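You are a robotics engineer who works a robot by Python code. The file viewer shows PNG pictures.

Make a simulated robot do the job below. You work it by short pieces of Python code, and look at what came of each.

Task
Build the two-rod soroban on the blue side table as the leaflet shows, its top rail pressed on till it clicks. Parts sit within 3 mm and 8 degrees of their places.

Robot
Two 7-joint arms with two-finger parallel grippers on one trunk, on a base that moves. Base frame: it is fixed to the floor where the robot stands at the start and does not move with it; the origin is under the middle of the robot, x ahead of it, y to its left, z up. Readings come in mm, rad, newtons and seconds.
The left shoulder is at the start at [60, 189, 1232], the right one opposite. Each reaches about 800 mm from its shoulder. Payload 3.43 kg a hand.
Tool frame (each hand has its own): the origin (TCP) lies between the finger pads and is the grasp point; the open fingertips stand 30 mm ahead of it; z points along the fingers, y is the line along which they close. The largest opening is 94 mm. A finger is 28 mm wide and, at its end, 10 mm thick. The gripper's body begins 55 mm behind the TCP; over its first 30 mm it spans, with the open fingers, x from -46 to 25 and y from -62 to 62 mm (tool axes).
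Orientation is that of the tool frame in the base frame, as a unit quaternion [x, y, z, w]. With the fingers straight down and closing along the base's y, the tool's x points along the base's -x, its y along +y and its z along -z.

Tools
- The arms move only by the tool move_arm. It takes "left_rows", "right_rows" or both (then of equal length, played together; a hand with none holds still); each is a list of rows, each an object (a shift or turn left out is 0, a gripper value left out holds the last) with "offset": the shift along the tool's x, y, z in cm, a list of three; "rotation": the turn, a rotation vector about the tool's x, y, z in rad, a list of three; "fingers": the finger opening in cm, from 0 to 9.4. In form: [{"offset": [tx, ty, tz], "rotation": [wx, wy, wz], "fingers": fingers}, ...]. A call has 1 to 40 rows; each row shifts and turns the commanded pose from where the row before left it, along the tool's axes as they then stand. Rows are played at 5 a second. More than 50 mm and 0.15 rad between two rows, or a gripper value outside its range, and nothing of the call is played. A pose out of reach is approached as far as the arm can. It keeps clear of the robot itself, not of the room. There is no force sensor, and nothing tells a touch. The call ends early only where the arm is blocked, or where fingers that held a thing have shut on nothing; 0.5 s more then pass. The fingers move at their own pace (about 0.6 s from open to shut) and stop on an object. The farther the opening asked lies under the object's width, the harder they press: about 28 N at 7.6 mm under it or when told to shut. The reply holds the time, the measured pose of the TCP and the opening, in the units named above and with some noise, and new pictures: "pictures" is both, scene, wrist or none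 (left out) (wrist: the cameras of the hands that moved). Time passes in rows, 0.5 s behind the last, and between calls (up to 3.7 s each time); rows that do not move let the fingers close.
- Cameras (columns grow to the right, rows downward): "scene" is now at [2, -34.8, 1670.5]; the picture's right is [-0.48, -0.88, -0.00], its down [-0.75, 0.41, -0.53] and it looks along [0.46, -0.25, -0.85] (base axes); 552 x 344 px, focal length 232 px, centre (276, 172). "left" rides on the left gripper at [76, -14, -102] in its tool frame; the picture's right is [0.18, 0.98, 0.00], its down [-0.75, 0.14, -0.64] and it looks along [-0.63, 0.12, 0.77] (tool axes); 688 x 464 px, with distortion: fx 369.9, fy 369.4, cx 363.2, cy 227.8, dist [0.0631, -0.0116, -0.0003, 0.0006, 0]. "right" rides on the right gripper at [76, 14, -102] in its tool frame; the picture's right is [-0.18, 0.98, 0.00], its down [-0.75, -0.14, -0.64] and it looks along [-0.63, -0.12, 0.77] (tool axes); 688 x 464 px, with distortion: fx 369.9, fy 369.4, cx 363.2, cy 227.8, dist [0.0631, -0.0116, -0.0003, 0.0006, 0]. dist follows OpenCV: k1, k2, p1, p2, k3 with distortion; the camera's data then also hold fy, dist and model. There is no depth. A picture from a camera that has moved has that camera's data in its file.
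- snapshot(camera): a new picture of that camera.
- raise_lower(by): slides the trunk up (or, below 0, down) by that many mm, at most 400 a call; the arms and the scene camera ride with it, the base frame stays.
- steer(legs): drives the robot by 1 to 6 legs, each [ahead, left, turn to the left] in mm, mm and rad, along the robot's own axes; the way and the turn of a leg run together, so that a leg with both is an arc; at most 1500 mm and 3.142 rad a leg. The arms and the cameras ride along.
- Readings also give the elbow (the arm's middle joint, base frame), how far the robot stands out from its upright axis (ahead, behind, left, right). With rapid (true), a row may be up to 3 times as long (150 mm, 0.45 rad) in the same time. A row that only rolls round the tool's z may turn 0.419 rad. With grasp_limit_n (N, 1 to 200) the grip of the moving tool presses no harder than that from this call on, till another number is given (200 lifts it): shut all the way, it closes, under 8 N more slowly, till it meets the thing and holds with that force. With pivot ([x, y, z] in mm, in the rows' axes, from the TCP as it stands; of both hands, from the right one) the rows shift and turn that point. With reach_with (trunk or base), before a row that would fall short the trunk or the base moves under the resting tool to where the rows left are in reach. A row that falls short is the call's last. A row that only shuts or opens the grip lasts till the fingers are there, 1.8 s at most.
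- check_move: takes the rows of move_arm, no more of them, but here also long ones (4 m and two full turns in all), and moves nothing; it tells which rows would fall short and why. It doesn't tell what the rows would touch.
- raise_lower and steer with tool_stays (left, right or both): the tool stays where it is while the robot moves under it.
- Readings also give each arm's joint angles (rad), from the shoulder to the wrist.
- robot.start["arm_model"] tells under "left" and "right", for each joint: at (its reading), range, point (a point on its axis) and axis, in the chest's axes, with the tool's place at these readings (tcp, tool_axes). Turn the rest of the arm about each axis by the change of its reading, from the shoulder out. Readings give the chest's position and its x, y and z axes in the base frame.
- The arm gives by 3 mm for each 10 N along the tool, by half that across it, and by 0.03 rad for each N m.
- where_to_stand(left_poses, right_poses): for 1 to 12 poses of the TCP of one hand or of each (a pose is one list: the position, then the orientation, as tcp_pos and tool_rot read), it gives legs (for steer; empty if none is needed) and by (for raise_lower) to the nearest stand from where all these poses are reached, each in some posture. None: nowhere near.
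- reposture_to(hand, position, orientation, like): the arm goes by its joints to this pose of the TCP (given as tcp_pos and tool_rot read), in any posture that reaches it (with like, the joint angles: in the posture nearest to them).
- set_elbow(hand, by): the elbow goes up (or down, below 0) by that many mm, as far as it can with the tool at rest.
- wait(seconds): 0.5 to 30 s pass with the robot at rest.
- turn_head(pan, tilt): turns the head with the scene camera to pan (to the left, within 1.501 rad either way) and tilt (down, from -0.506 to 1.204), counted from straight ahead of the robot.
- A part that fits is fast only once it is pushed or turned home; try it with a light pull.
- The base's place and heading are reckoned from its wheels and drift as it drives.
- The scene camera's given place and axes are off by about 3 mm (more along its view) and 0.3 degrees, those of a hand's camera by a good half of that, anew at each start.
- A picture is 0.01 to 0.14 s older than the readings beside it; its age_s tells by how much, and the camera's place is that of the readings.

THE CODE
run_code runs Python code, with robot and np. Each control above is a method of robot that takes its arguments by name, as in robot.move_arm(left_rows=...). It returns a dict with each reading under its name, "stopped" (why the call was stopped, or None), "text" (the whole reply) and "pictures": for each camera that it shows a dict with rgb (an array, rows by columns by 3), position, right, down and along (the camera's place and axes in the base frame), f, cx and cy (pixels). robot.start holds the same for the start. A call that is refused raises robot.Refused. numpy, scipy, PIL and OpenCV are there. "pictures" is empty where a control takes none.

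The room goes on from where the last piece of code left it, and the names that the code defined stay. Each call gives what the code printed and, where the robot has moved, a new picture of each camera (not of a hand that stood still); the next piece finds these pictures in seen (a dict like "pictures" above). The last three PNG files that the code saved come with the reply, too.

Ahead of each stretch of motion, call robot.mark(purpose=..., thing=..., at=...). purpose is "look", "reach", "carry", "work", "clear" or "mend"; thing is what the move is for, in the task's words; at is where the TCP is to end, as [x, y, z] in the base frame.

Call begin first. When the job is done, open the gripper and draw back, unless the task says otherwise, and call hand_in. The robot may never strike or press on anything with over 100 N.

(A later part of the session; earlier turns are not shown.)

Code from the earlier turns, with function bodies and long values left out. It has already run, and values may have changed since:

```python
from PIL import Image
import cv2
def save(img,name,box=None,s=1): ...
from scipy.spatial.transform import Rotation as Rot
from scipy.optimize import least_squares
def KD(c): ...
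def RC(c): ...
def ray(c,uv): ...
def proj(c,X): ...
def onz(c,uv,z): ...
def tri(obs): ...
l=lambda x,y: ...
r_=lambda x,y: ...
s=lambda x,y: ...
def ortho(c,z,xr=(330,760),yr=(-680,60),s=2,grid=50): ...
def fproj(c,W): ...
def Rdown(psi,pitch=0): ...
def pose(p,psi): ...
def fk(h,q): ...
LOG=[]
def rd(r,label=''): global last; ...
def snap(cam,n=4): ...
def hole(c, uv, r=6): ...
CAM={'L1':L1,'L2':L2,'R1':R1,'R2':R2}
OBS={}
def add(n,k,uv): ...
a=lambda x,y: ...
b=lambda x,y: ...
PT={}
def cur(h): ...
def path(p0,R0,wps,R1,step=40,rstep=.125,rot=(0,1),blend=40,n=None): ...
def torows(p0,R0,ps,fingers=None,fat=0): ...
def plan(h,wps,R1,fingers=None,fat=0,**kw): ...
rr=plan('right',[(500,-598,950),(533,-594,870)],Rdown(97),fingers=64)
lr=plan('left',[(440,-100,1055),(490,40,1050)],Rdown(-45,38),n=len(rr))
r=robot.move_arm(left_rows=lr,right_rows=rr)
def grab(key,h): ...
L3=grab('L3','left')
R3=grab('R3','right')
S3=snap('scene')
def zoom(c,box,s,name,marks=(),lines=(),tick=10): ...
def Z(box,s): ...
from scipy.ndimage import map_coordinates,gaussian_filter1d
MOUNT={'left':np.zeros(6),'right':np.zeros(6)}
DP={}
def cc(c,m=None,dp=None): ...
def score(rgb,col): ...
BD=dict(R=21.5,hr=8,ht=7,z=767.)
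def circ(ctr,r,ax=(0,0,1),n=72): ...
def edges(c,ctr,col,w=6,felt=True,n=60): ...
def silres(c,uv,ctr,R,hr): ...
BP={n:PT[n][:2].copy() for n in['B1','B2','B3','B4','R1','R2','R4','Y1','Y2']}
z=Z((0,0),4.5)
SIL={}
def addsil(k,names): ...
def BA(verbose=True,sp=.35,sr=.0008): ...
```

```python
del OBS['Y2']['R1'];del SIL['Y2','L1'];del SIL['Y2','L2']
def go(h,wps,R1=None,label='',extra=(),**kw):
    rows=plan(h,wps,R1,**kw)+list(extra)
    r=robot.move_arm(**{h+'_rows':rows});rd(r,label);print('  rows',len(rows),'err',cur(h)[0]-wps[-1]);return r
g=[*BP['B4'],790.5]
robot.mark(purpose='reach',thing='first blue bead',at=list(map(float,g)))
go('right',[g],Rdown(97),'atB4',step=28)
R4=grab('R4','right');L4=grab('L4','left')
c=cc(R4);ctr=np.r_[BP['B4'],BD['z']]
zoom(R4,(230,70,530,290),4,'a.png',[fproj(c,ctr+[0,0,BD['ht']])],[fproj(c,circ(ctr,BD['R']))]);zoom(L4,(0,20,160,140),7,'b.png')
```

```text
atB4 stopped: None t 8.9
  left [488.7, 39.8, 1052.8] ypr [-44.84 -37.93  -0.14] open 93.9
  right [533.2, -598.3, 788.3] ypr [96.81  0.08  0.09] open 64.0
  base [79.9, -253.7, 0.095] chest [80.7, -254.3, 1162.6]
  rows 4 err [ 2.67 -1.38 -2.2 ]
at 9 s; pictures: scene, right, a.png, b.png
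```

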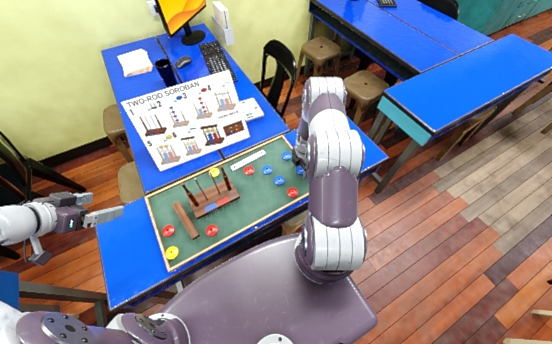

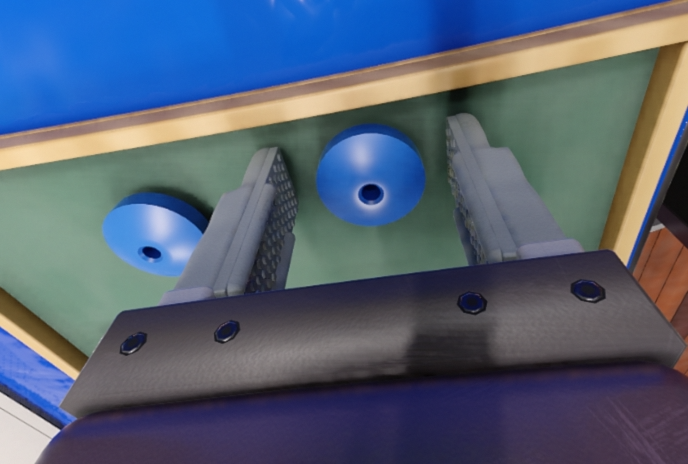

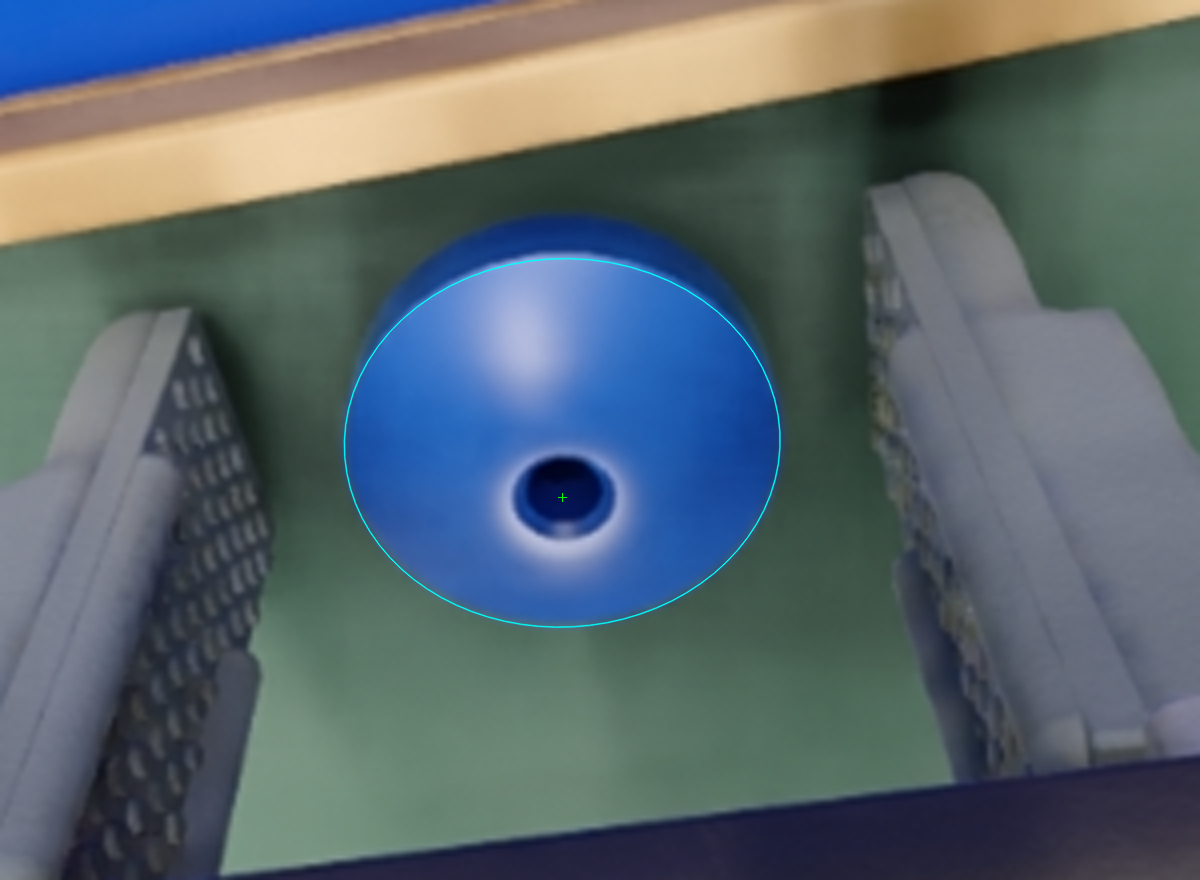

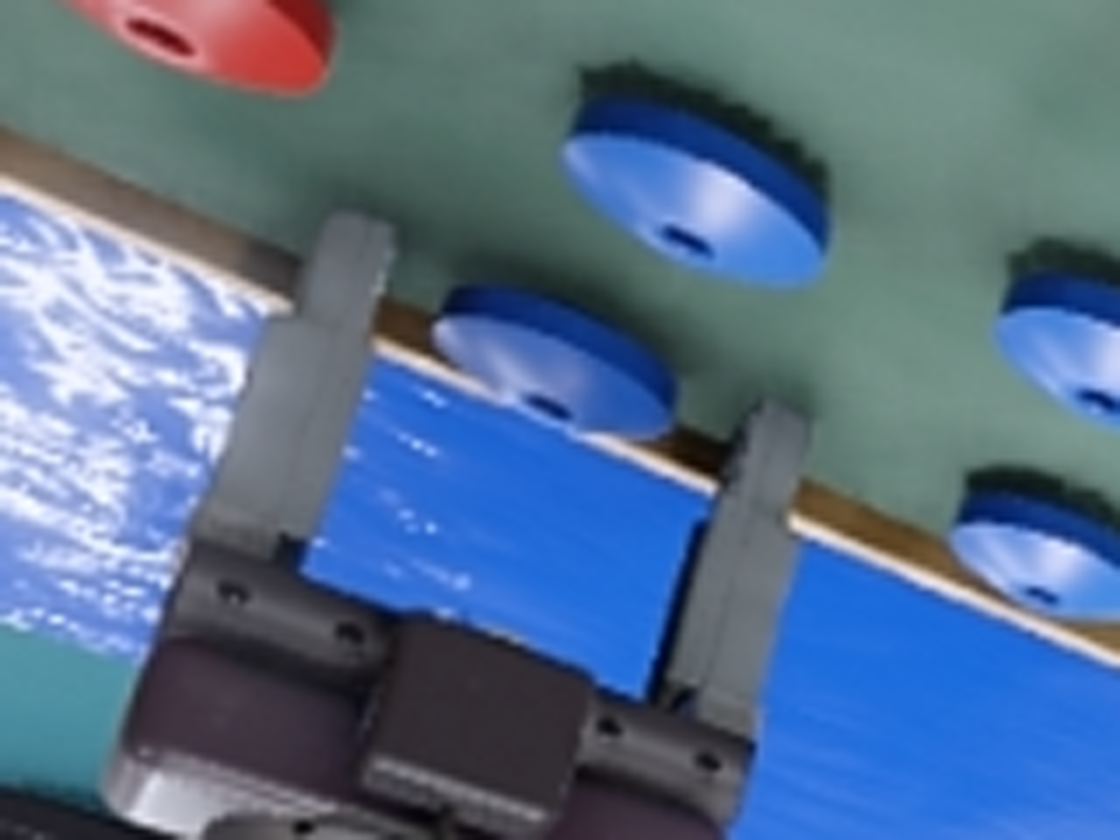

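```python
addsil('R4',['B4','B3']);add('B4','R4',Z((230,70),4)(565,497))
CMD={'left':(np.array([490,40,1050.]),Rdown(-45,38)),'right':(np.array([532.9,-597.6,788.5]),Rdown(97)*R3['tcp'][1].inv()*Rdown(97))}
def chain(h,rows):
    p,R=CMD[h]
    for w in rows:
        p=p+R.apply(np.array(w.get('offset',[0,0,0]))*10);R=R*Rot.from_rotvec(w.get('rotation',[0,0,0]))
    return p,R
def plan(h,wps,R1=None,fingers=None,fat=0,start=None,**kw):
    p0,R0=start or CMD[h]
    return torows(p0,R0,path(p0,R0,wps,R1 if R1 is not None else R0,**kw),fingers,fat)
def play(label='',left=None,right=None,**kw):
    a={h+'_rows':w for h,w in(('left',left),('right',right)) if w}
    r=robot.move_arm(**a,**kw);rd(r,label)
    for h,w in(('left',left),('right',right)):
        if w:
            CMD[h]=chain(h,w);print('  ',h,'rows',len(w),'cmd',CMD[h][0],'err',cur(h)[0]-CMD[h][0],(cur(h)[1]*CMD[h][1].inv()).as_rotvec()*1e3)
    if r['stopped']: print(r['text']);raise RuntimeError('stopped')
    return r
def mark(p,t,at): robot.mark(purpose=p,thing=t,at=[float(v) for v in at])
play('close',right=plan('right',[[530.5,-596.9,790]],fingers=35)+[{'fingers':3.5}])
R5=grab('R5','right')
assert 37<last['right_opening']<45
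tg=[548.5,-200,1026]
rows=plan('right',[[530.5,-596.9,880],[540,-400,1026],tg],Rdown(97),blend=60,step=46)
print(robot.check_move(right_rows=rows)['text'])
mark('carry','first blue bead',tg)
play('over',right=rows)
R6=grab('R6','right');L6=grab('L6','left')
zoom(R5,(230,70,530,290),4,'a.png');zoom(R6,(230,0,530,290),4,'b.png')
```

```text
close stopped: None t 9.7
  left [488.9, 39.9, 1052.7] ypr [-44.84 -37.93  -0.14] open 93.9
  right [529.7, -596.5, 790.7] ypr [96.81 -0.32 -0.02] open 40.7
  base [79.9, -253.7, 0.095] chest [80.7, -254.3, 1162.6]
   right rows 2 cmd [ 530.5 -596.9  790. ] err [-0.8  0.4  0.7] [ 2.82  0.18 -3.84]
every row is in reach
over stopped: None t 13.1
  left [487.7, 40.1, 1052.8] ypr [-44.79 -37.98  -0.27] open 93.9
  right [546.4, -200.7, 1025.9] ypr [96.81 -0.16 -0.01] open 40.7
  base [79.9, -253.7, 0.095] chest [82.0, -252.3, 1162.7]
   right rows 14 cmd [ 548.5 -200.  1026. ] err [-2.1 -0.7 -0.1] [ 2.82  0.17 -3.33]
at 13 s; pictures: scene, right, a.png, b.png
```

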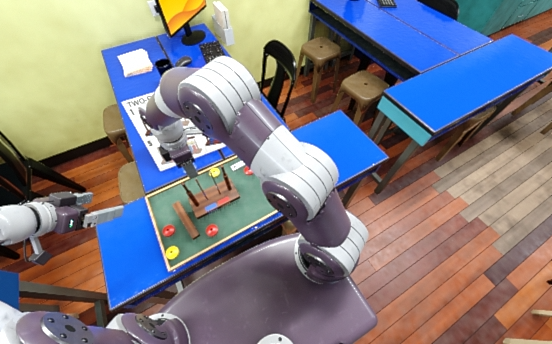

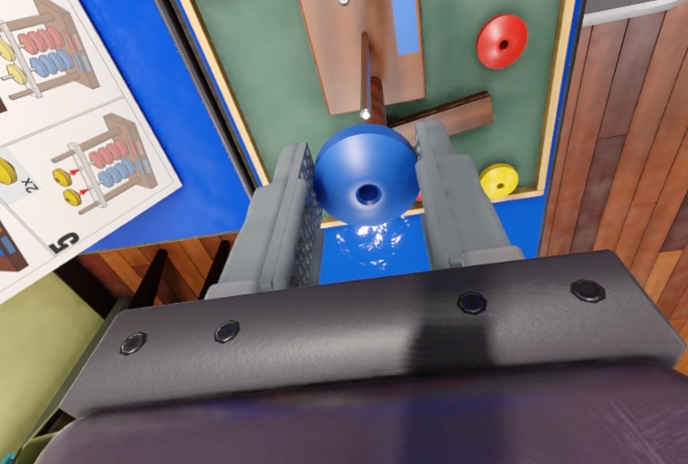

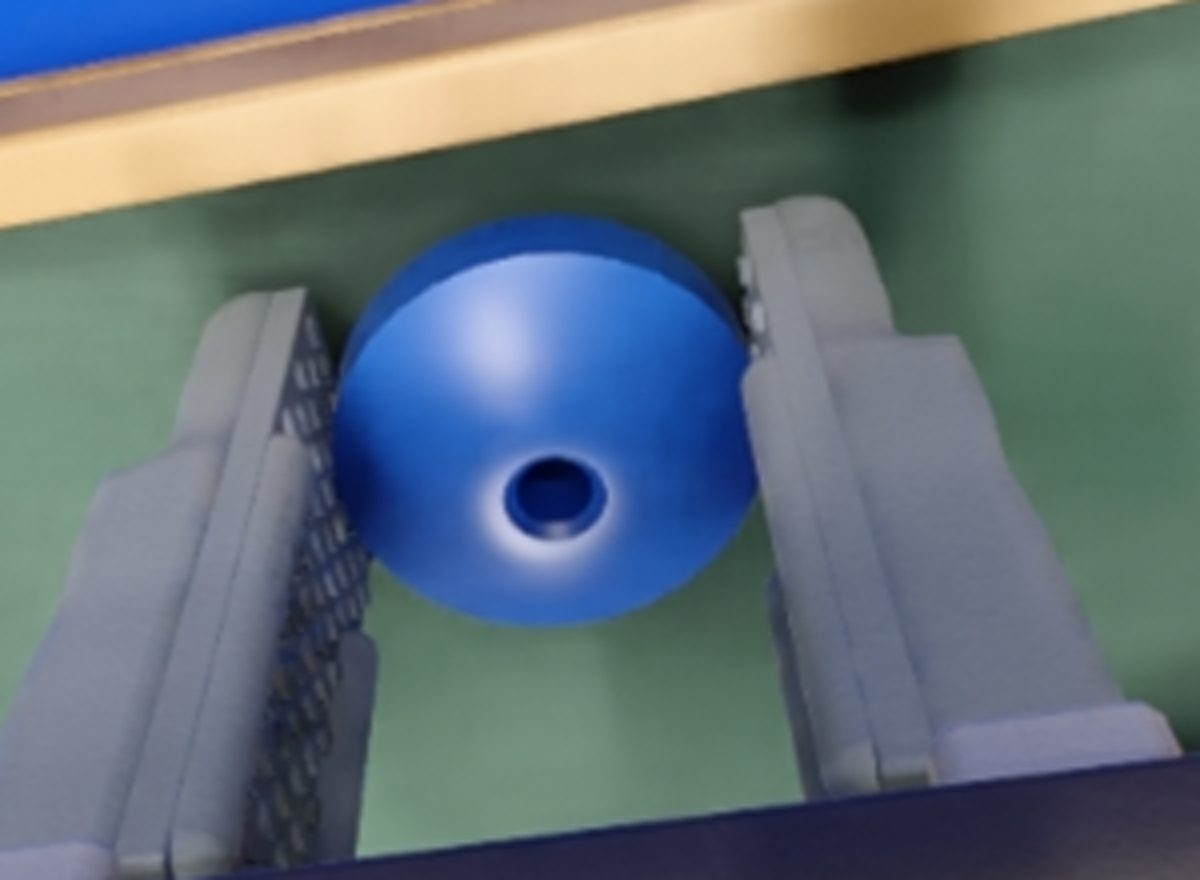

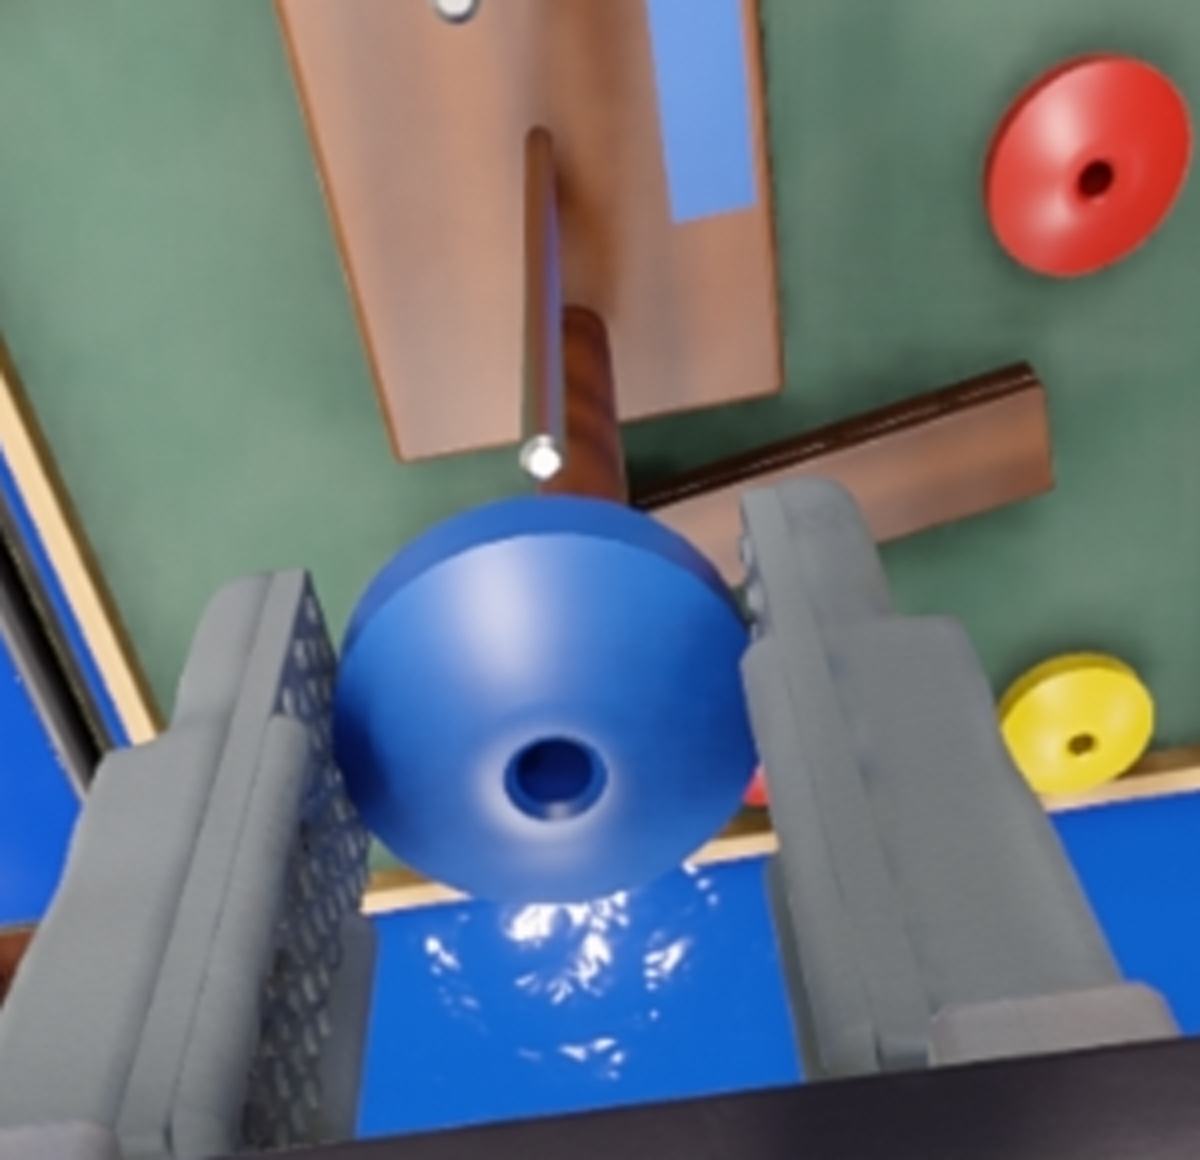

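```python
z=Z((230,0),4)
for n,p in dict(rT=(542,456),blu2=(755,206),blu3=(673,224),cFL=(783,391),R2=(1097,180),Y1=(1083,744)).items(): add(n,'R6',z(*p))
addsil('R6',['R2','Y1'])
BA()
def intool(k,X):
    p,R=CAM[k]['tcp'];return R.inv().apply(np.array(X)-p)
hp=onz(cc(R5),Z((230,70),4)(556,498),BD['z']+BD['ht'])
print('hole in tool',intool('R5',hp),'rod in tool',intool('R6',onz(cc(R6),OBS['rT']['R6'],PT['rT'][2])))
zoom(L6,(60,40,330,280),4,'a.png')
```

```text
pt B4 R4 [-0.37 -0.99]
left [-0.46 -0.04 -2.75] [ 1.07 -2.03  1.37] sd [0.65 0.93 0.86] [1.53 1.31 1.11]
right [-1.08  0.12 -1.04] [-0.18  1.22  0.62] sd [0.54 0.79 0.82] [1.21 1.67 1.31]
[ 20.88   8.48   5.96 771.25] [0.05 0.17 0.29 0.97]
L1 [-0.27  0.48  0.03] [-0.49 -0.48  0.41]
L2 [ 0.08  0.05 -0.05] [ 0.45 -0.25 -0.06]
R1 [-0.19 -0.01  0.96] [ 1.11 -1.19 -0.36]
R2 [ 0.12 -0.    0.14] [ 0.04 -0.41 -0.09]
L3 [-0.2   0.02  0.02] [ 0.12  0.46 -0.38]
R3 [ 0.01  0.02 -0.05] [-0.05 -0.12  0.2 ]
R4 [-0.06  0.08 -0.1 ] [ 0.05  0.17 -0.05]
R6 [ 0.1  -0.22 -0.07] [-0.52 -0.14  0.  ]
B1 [ 523.06 -492.1 ] [0.37 0.4 ]
B2 [ 590.07 -466.34] [0.41 0.45]
B3 [ 624.26 -572.62] [0.43 0.47]
B4 [ 530.82 -596.99] [0.39 0.42]
R1 [488.88 -35.91] [0.64 0.73]
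R2 [ 427.5  -181.46] [0.49 0.52]
R4 [ 450.88 -518.51] [0.37 0.39]
Y1 [404.61 -34.39] [0.64 0.69]
Y2 [ 665.58 -256.38] [0.63 0.69]
pR [ 558.15 -292.02  944.93] [1.96 0.58 2.25]
pL [ 541.43 -157.54  945.27] [1.87 1.15 2.3 ]
rO [ 553.62 -250.39  941.27] [2.02 0.54 2.39]
rT [ 547.32 -198.89  941.04] [0.49 0.57 1.03]
sR [ 558.15 -292.23  885.82] [0.47 0.51 0.99]
sL [ 541.5  -157.24  885.19] [0.47 0.59 0.9 ]
cFR [ 515.27 -318.73  777.84] [0.46 0.51 1.03]
cFL [ 492.7  -142.25  778.36] [0.54 0.65 1.31]
red1 [ 512.36 -276.74  780.91] [3.07 0.6  7.52]
red2 [ 506.26 -235.06  782.3 ] [3.02 0.74 7.65]
red3 [ 524.02 -232.3   782.72] [3.2  0.76 7.28]
red4 [ 531.62 -275.11  778.12] [3.3  0.59 7.29]
blu1 [ 504.73 -225.68  782.93] [2.99 0.88 7.63]
blu2 [ 500.87 -183.3   779.84] [0.51 0.58 1.29]
blu3 [ 518.75 -180.88  780.79] [0.53 0.59 1.31]
blu4 [ 522.59 -223.32  783.51] [3.17 0.89 7.26]
railFar1 [594.02 -90.64 768.03] [4.07 2.96 6.8 ]
hole in tool [-2.18 -0.15 13.51] rod in tool [-1.78 -1.02 84.87]
at 13 s; pictures: a.png
```

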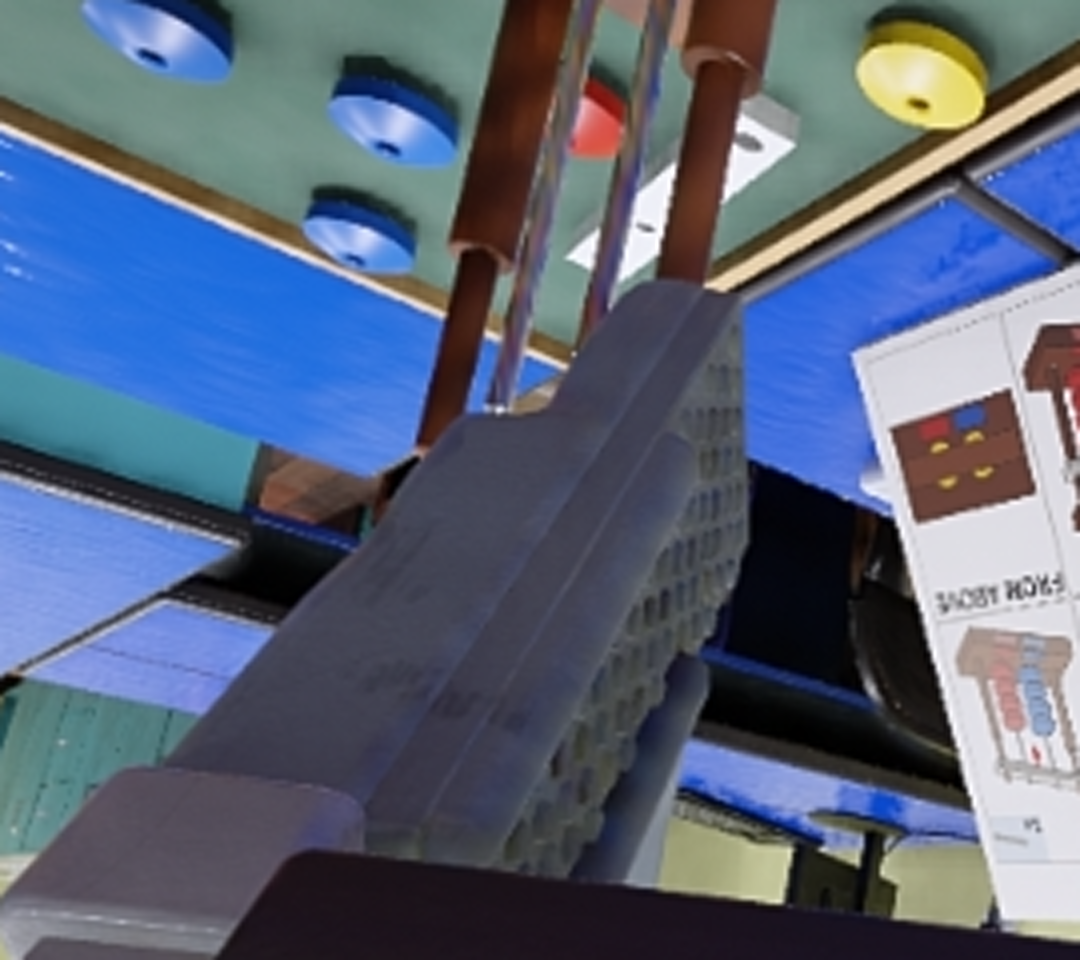

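```python
HB=intool('R5',hp)
def want(h,X,off,z):
    return np.r_[(np.array(X)-cur(h)[1].apply(off))[:2],z]
w=want('right',PT['rT'],HB,984);print(w)
mark('carry','first blue bead',[w[0],w[1],910])
play('near',right=plan('right',[w+[.8,.4,0]],step=25))
print(cur('right')[0]-w)
R7=grab('R7','right');c=cc(R7)
zoom(R7,(230,0,530,290),4,'b.png',[fproj(c,PT[n]) for n in('rO','rT','pR','pL')])
```

```text
[ 547.44 -201.11  984.  ]
near stopped: None t 14.6
  left [487.6, 40.2, 1052.8] ypr [-44.79 -37.98  -0.27] open 93.9
  right [548.1, -201.4, 984.4] ypr [96.81 -0.16 -0.01] open 40.7
  base [79.9, -253.7, 0.095] chest [82.0, -252.1, 1162.7]
   right rows 2 cmd [ 548.24 -200.71  984.  ] err [-0.14 -0.69  0.4 ] [ 2.82  0.17 -3.33]
[ 0.66 -0.29  0.4 ]
at 15 s; pictures: scene, right, b.png
```

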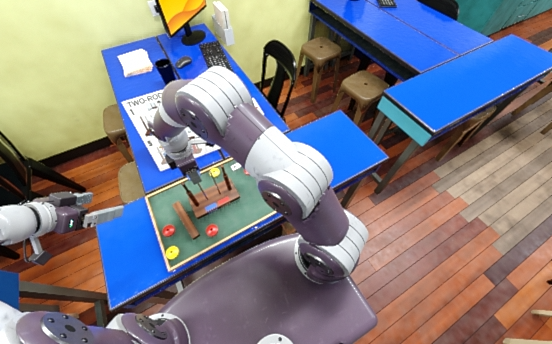

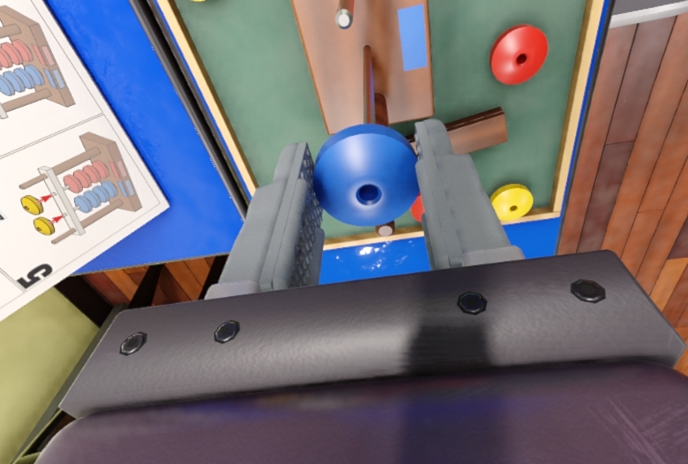

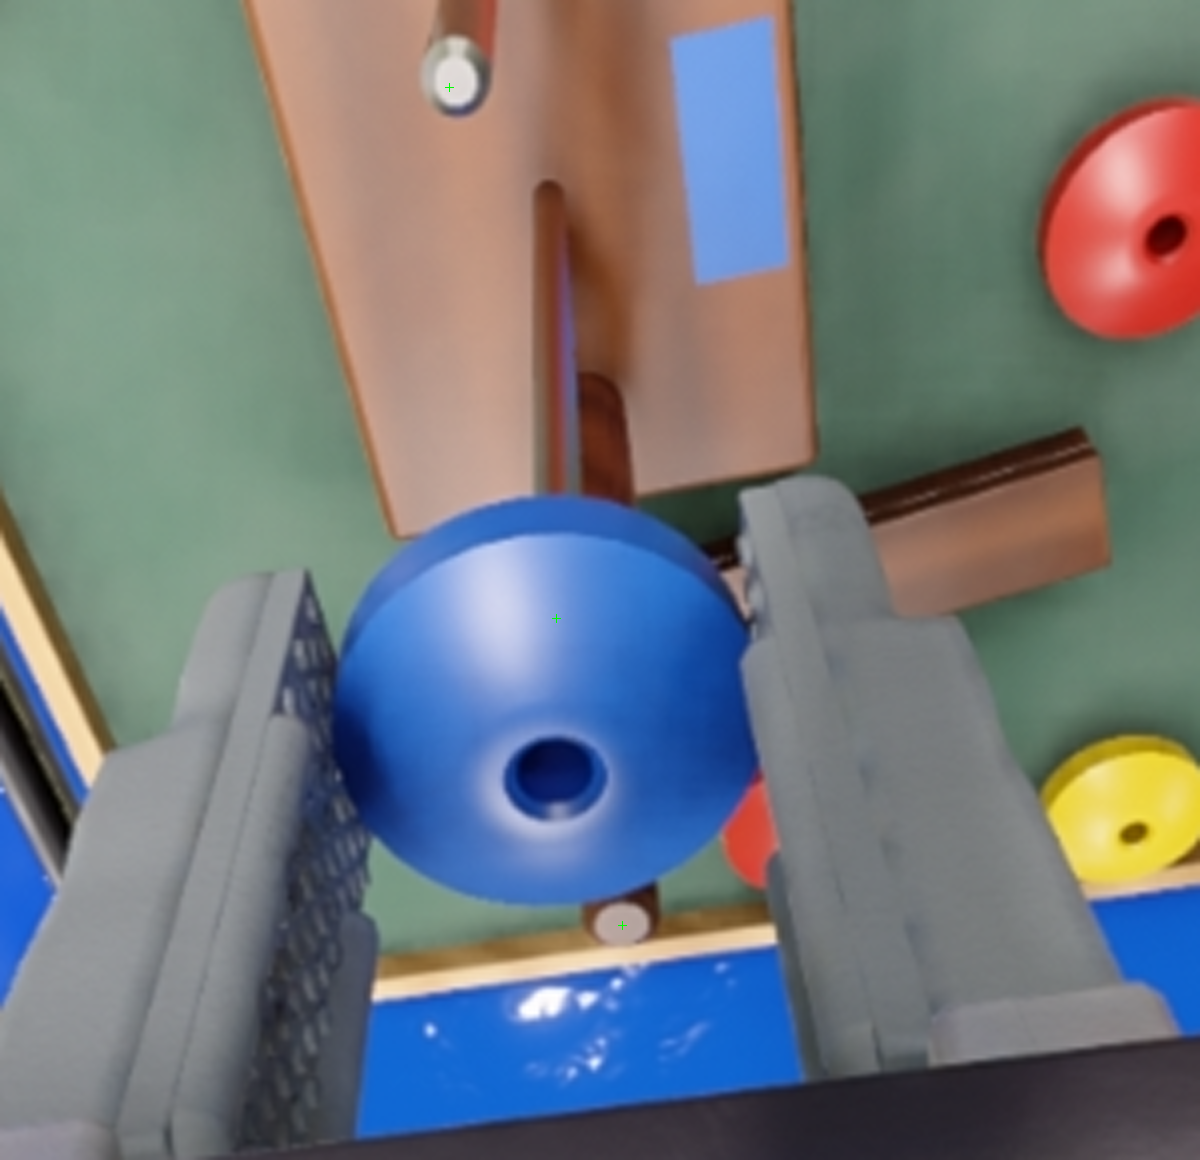

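```python
z=Z((230,0),4)
for n,p in dict(rO=(457,79),pL=(622,923),blu1=(772,17),blu4=(670,42),blu2=(787,266),blu3=(697,285),cFL=(816,463),R2=(1168,237),Y1=(1135,833)).items(): add(n,'R7',z(*p))
addsil('R7',['R2','Y1']);BA(False)
hp=onz(cc(R5),Z((230,70),4)(556,498),BD['z']+BD['ht']);HB=intool('R5',hp)
w=want('right',PT['rT'],HB,952);print(w,HB,PT['rT'],PT['rO'],PT['pL'])
play('thread',right=plan('right',[w+[.2,.6,25],w+[.2,.6,0]],step=8,blend=2))
R8=grab('R8','right');c=cc(R8)
zoom(R8,(230,0,530,290),4,'b.png',[fproj(c,PT[n]) for n in('rO','rT','pR','pL','cFL','blu2','blu3')])
```

```text
[ 547.32 -201.29  952.  ] [-2.18 -0.17 13.45] [ 547.22 -199.07  941.02] [ 552.97 -250.71  941.82] [ 541.49 -157.56  945.19]
thread stopped: None t 16.3
  left [487.4, 40.2, 1052.8] ypr [-44.75 -38.02  -0.39] open 93.9
  right [546.0, -198.8, 952.7] ypr [96.81 -0.17  0.15] open 40.7
  base [79.9, -253.7, 0.095] chest [81.5, -252.1, 1162.7]
   right rows 6 cmd [ 547.52 -200.69  952.  ] err [-1.52  1.89  0.7 ] [ 2.65  3.   -3.33]
at 16 s; pictures: scene, right, b.png
```

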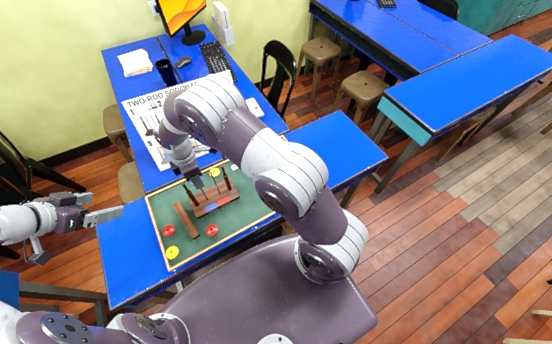

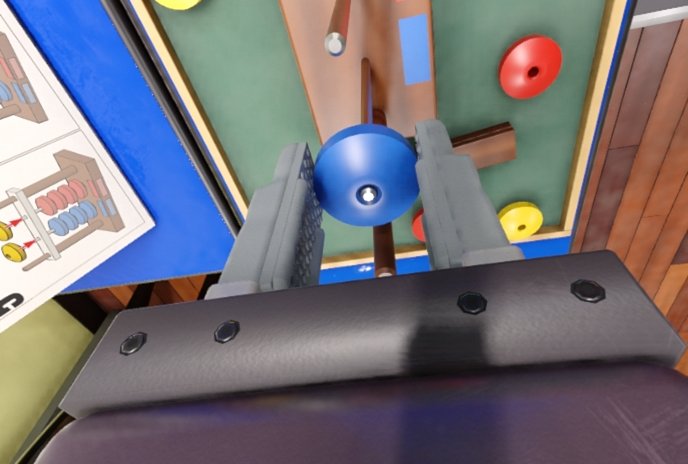

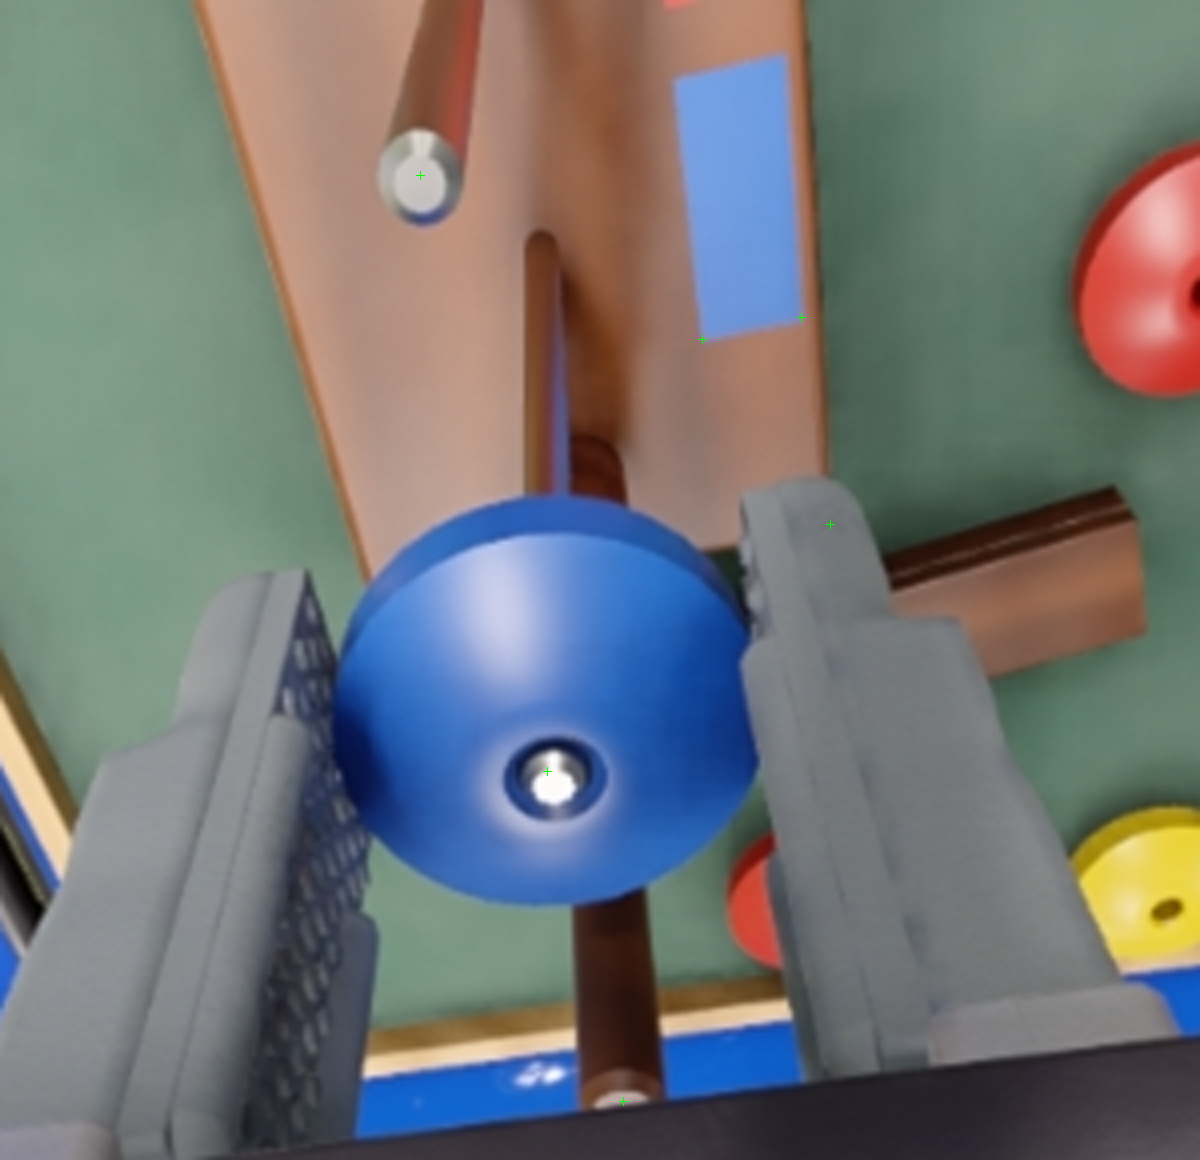

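```python
def lower_release(h,name,z=912,op=58):
    p=CMD[h][0]
    play('lower',**{h:plan(h,[[p[0],p[1],z]],step=20)})
    mark('clear',name,[p[0],p[1],z])
    play('open',**{h:[{'fingers':op/10}]})
lower_release('right','first blue bead')
R9=grab('R9','right');c=cc(R9)
zoom(R9,(230,0,530,290),3,'b.png',[fproj(c,PT[n]) for n in('rO','rT','pR','pL','cFL','blu2','blu3')])
```

```text
lower stopped: None t 17.3
  left [487.5, 40.6, 1052.7] ypr [-44.75 -38.02  -0.39] open 93.9
  right [546.4, -199.9, 914.3] ypr [96.81 -0.25  0.07] open 40.7
  base [79.9, -253.7, 0.095] chest [82.4, -252.1, 1162.2]
   right rows 4 cmd [ 547.52 -200.69  912.  ] err [-1.12  0.79  2.3 ] [ 4.15  1.67 -3.33]
open stopped: None t 18.1
  left [487.6, 40.2, 1052.8] ypr [-44.75 -38.02  -0.39] open 93.9
  right [547.6, -200.5, 914.0] ypr [96.81 -0.17  0.15] open 57.6
  base [79.9, -253.7, 0.095] chest [82.6, -252.5, 1162.2]
   right rows 1 cmd [ 547.52 -200.69  912.  ] err [0.08 0.19 2.  ] [ 2.65  3.   -3.33]
at 18 s; pictures: scene, right, b.png
```

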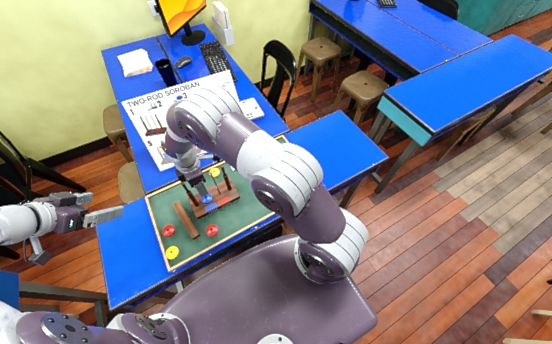

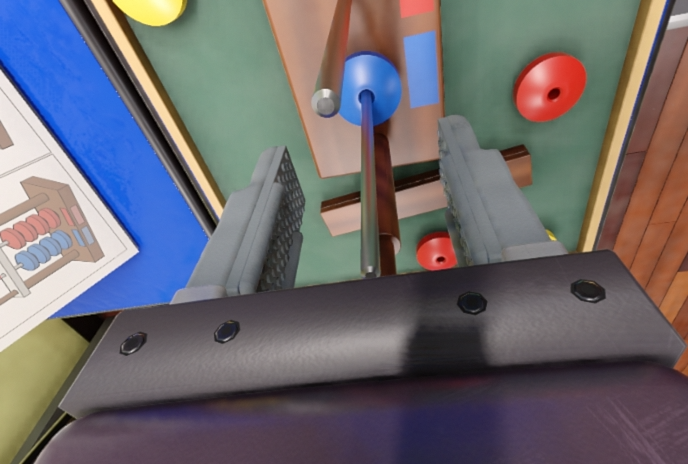

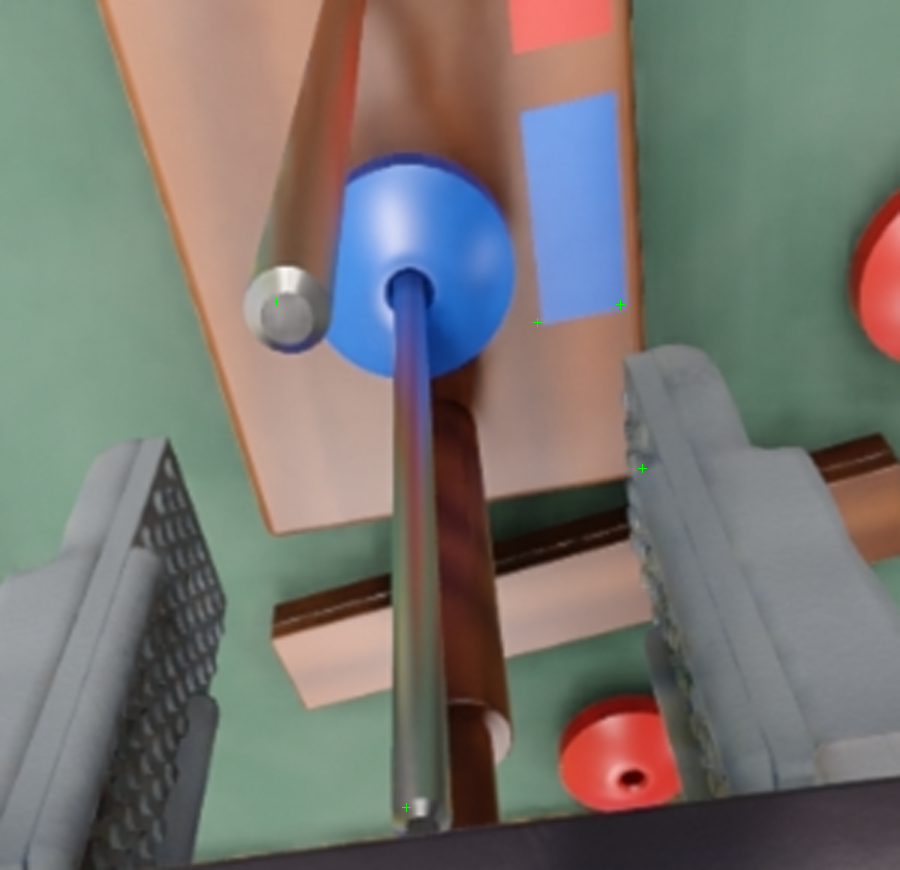

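```python
NK=[10]
def g2(h):
    k=h[0].upper()+str(NK[0]);NK[0]+=1;return k,grab(k,h)
def pick(h,n,name,psi,pre=None,op=58,zg=790,rot=(0.1,0.85)):
    p=CMD[h][0];b=BP[n];g=[b[0],b[1],zg]
    if pre is None:
        d=b-p[:2];L=np.linalg.norm(d)
        pre=[[p[0],p[1],1000],[*(p[:2]+d/L*min(L-20,165)),1000],[b[0],b[1],870]]
    rows=plan(h,pre+[g],Rdown(psi),fingers=op,blend=[22,40,40][-len(pre):],step=46,rot=rot)
    t=robot.check_move(**{h+'_rows':rows})['text'];assert t.startswith('every'),t
    mark('reach',name,g);play('reach',**{h:rows})
    k,c=g2(h);c=cc(c);e=edges(c,np.r_[b,BD['z']],n[0])
    s=least_squares(lambda x:silres(c,e,np.r_[x,BD['z']],BD['R'],BD['hr']),b,loss='soft_l1',f_scale=.5)
    o=intool(k,np.r_[s.x,BD['z']]);print('bead seen',s.x-b,len(e),'in tool',o)
    assert len(e)>20 and abs(o[0])<5 and abs(o[1])<5 and 16<o[2]<23
    play('close',**{h:[{'fingers':3.5}]});assert 38<last[h+'_opening']<44
    return g2(h)
def carry(h,name,rod,psi,via):
    p=CMD[h][0];w=np.r_[(np.array(rod)-Rdown(psi).apply(HB))[:2],986]
    rows=plan(h,[[p[0],p[1],870],[*via,1003],[w[0],w[1],1003],w],Rdown(psi),blend=[45,45,15],step=46,rot=(.12,.9))
    t=robot.check_move(**{h+'_rows':rows})['text'];assert t.startswith('every'),t
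    mark('carry',name,[w[0],w[1],912]);play('carry',**{h:rows});return g2(h)
k,c=pick('right','B1','second blue bead',97)
zoom(c,(300,110,440,240),7,'a.png')
```

```text
reach stopped: None t 21.8
  left [489.2, 40.6, 1052.1] ypr [-44.86 -38.11  -0.19] open 93.9
  right [520.1, -493.2, 791.2] ypr [96.81 -0.25  0.07] open 57.6
  base [79.9, -253.7, 0.095] chest [81.7, -253.5, 1164.6]
   right rows 13 cmd [ 523.09 -492.13  790.  ] err [-2.99 -1.07  1.2 ] [ 4.15  1.67 -3.33]
bead seen [0.06 2.06] 58 in tool [-2.66 -3.43 19.9 ]
close stopped: None t 22.6
  left [489.2, 40.6, 1052.1] ypr [-44.86 -38.11  -0.19] open 93.9
  right [519.8, -493.9, 791.7] ypr [96.81 -0.17  0.15] open 40.7
  base [79.9, -253.7, 0.095] chest [81.7, -253.5, 1164.6]
   right rows 1 cmd [ 523.09 -492.13  790.  ] err [-3.29 -1.77  1.7 ] [ 2.65  3.   -3.33]
at 23 s; pictures: scene, right, a.png
```

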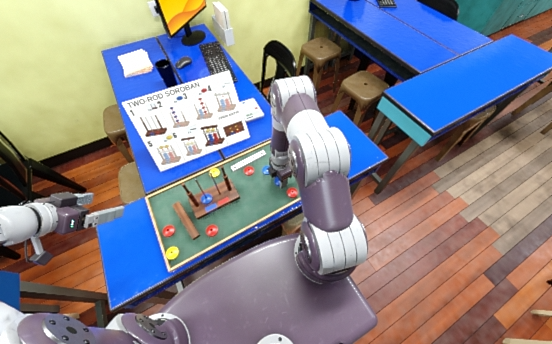

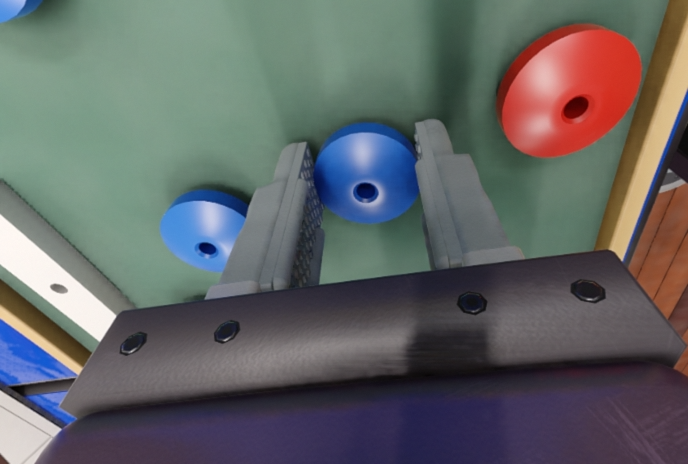

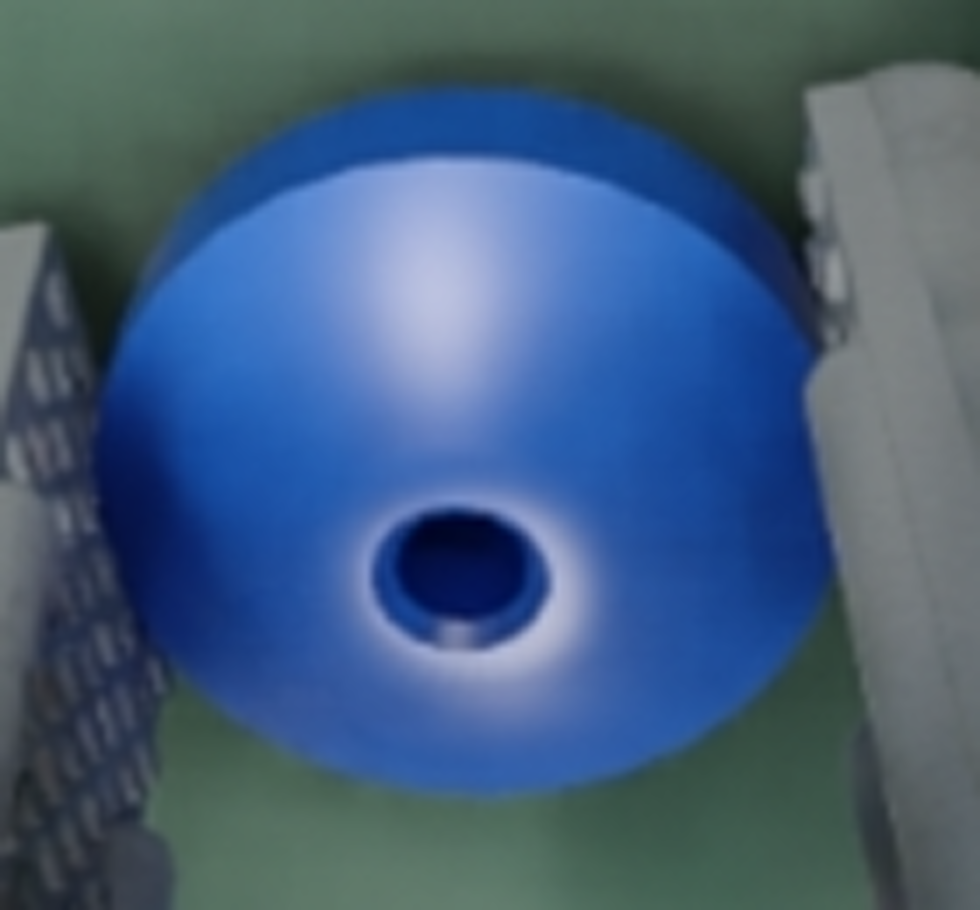

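```python
from scipy.ndimage import gaussian_filter
def toolcam(c):
    d=cc(c);p,R=c['tcp'];e=dict(d);e['position']=R.inv().apply(d['position']-p)
    for k in('right','down','along'): e[k]=R.inv().apply(d[k])
    return e
DIM=np.array([21,8.4,6.,4.8])
def beadpts(x,dim,side):
    R,hr,ht,rh=dim;Rm=Rot.from_rotvec([x[3],x[4],0]).as_matrix();out=[]
    for r,zz,a in[(R,hr,np.r_[-56:57:4]),(R,0,np.r_[-56:57:4]),(R,0,np.r_[108:253:4]),(rh,-ht,np.r_[-150:151:10])]:
        t=np.radians(a+side*10)
        out.append(np.stack([np.c_[r*np.cos(t+d),r*np.sin(t+d),np.full(len(t),zz)] for d in(0,.02)]))
    return np.concatenate(out,1)@Rm.T+x[:3]
def edgefit(tc,fn,x0,prior,ws=(5,3,2,1.5,1.2)):
    im=tc['rgb'].astype(float);x=np.array(x0,float)
    for w in ws:
        uv=fproj(tc,fn(x));T=uv[1]-uv[0];N=np.c_[T[:,1],-T[:,0]];N/=np.linalg.norm(N,axis=1)[:,None]
        k=np.arange(-w-2,w+2.01,.1);pp=uv[0][:,None]+k[None,:,None]*N[:,None]
        g=np.sqrt(sum(gaussian_filter1d(map_coordinates(im[...,j],[pp[...,1],pp[...,0]],order=1),6,axis=1,order=1)**2 for j in range(3)))[:,20:-20]
        i=g.argmax(1);E=pp[np.arange(len(i)),i+20];ok=(i>0)&(i<g.shape[1]-1)&(g.max(1)>.35)
        f=lambda x:np.r_[((fproj(tc,fn(x)[0])-E)*N).sum(1)[ok]/.3,prior(x)]
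        s=least_squares(f,x,loss='cauchy',f_scale=max(1,w*.8),x_scale='jac');x=s.x
    return x,E[ok],np.median(abs(s.fun))*.3
def fitbead(c,x0,dimfree=False,show=None):
    tc=toolcam(c);side=1 if c['name']=='right' else -1
    if dimfree:
        x,E,e=edgefit(tc,lambda x:beadpts(np.r_[x[:3],0,0],np.r_[21,x[3:]],side),np.r_[x0[:3],DIM[1:]],lambda x:[]);print(x,len(E),e);return x
    x,E,e=edgefit(tc,lambda x:beadpts(x,DIM,side),np.r_[x0,0,0][:5],lambda x:np.r_[(x[2]-x0[2])/1.,x[3:]/.3])
    print('bead in tool',x[:3],'tilt deg',np.degrees(x[3:]),len(E),round(e,2))
    if show: zoom(c,(290,100,440,240),5,show,fproj(tc,beadpts(x,DIM,side)[0])[::2])
    return x
d1=fitbead(R4,intool('R4',np.r_[BP['B4'],BD['z']]),True);d2=fitbead(CAM['R10'],[-2.66,-3.43,19.9],True)
DIM[1:]=(d1[3:]+d2[3:])/2
fitbead(R4,d1[:3]);fitbead(CAM['R10'],d2[:3])
for q in(R5,R7,R8): fitbead(q,[-2.2,-.5,19.5],show='b.png')
xb=fitbead(CAM['R11'],[-2.5,-.5,20.4],show='a.png')
```

```text
[-1.45  2.12 17.03  7.87  7.09  4.71] 126 0.09720760565371071
[-2.3  -3.32 19.35  8.1   7.18  4.69] 126 0.09076722839658947
bead in tool [-1.56  2.11 17.2 ] tilt deg [ 0.06 -0.2 ] 126 0.09
bead in tool [-2.17 -3.3  19.15] tilt deg [0.12 0.25] 126 0.09
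bead in tool [-0.29 -0.33 17.65] tilt deg [2.64 0.15] 125 0.1
bead in tool [-1.46 -0.16 18.05] tilt deg [2.36 0.31] 124 0.12
bead in tool [ 0.59 -0.77 16.96] tilt deg [ 2.48 -0.05] 126 0.1
bead in tool [-1.5  -1.14 19.08] tilt deg [-3.84  0.18] 123 0.1
at 23 s; pictures: b.png, a.png
```

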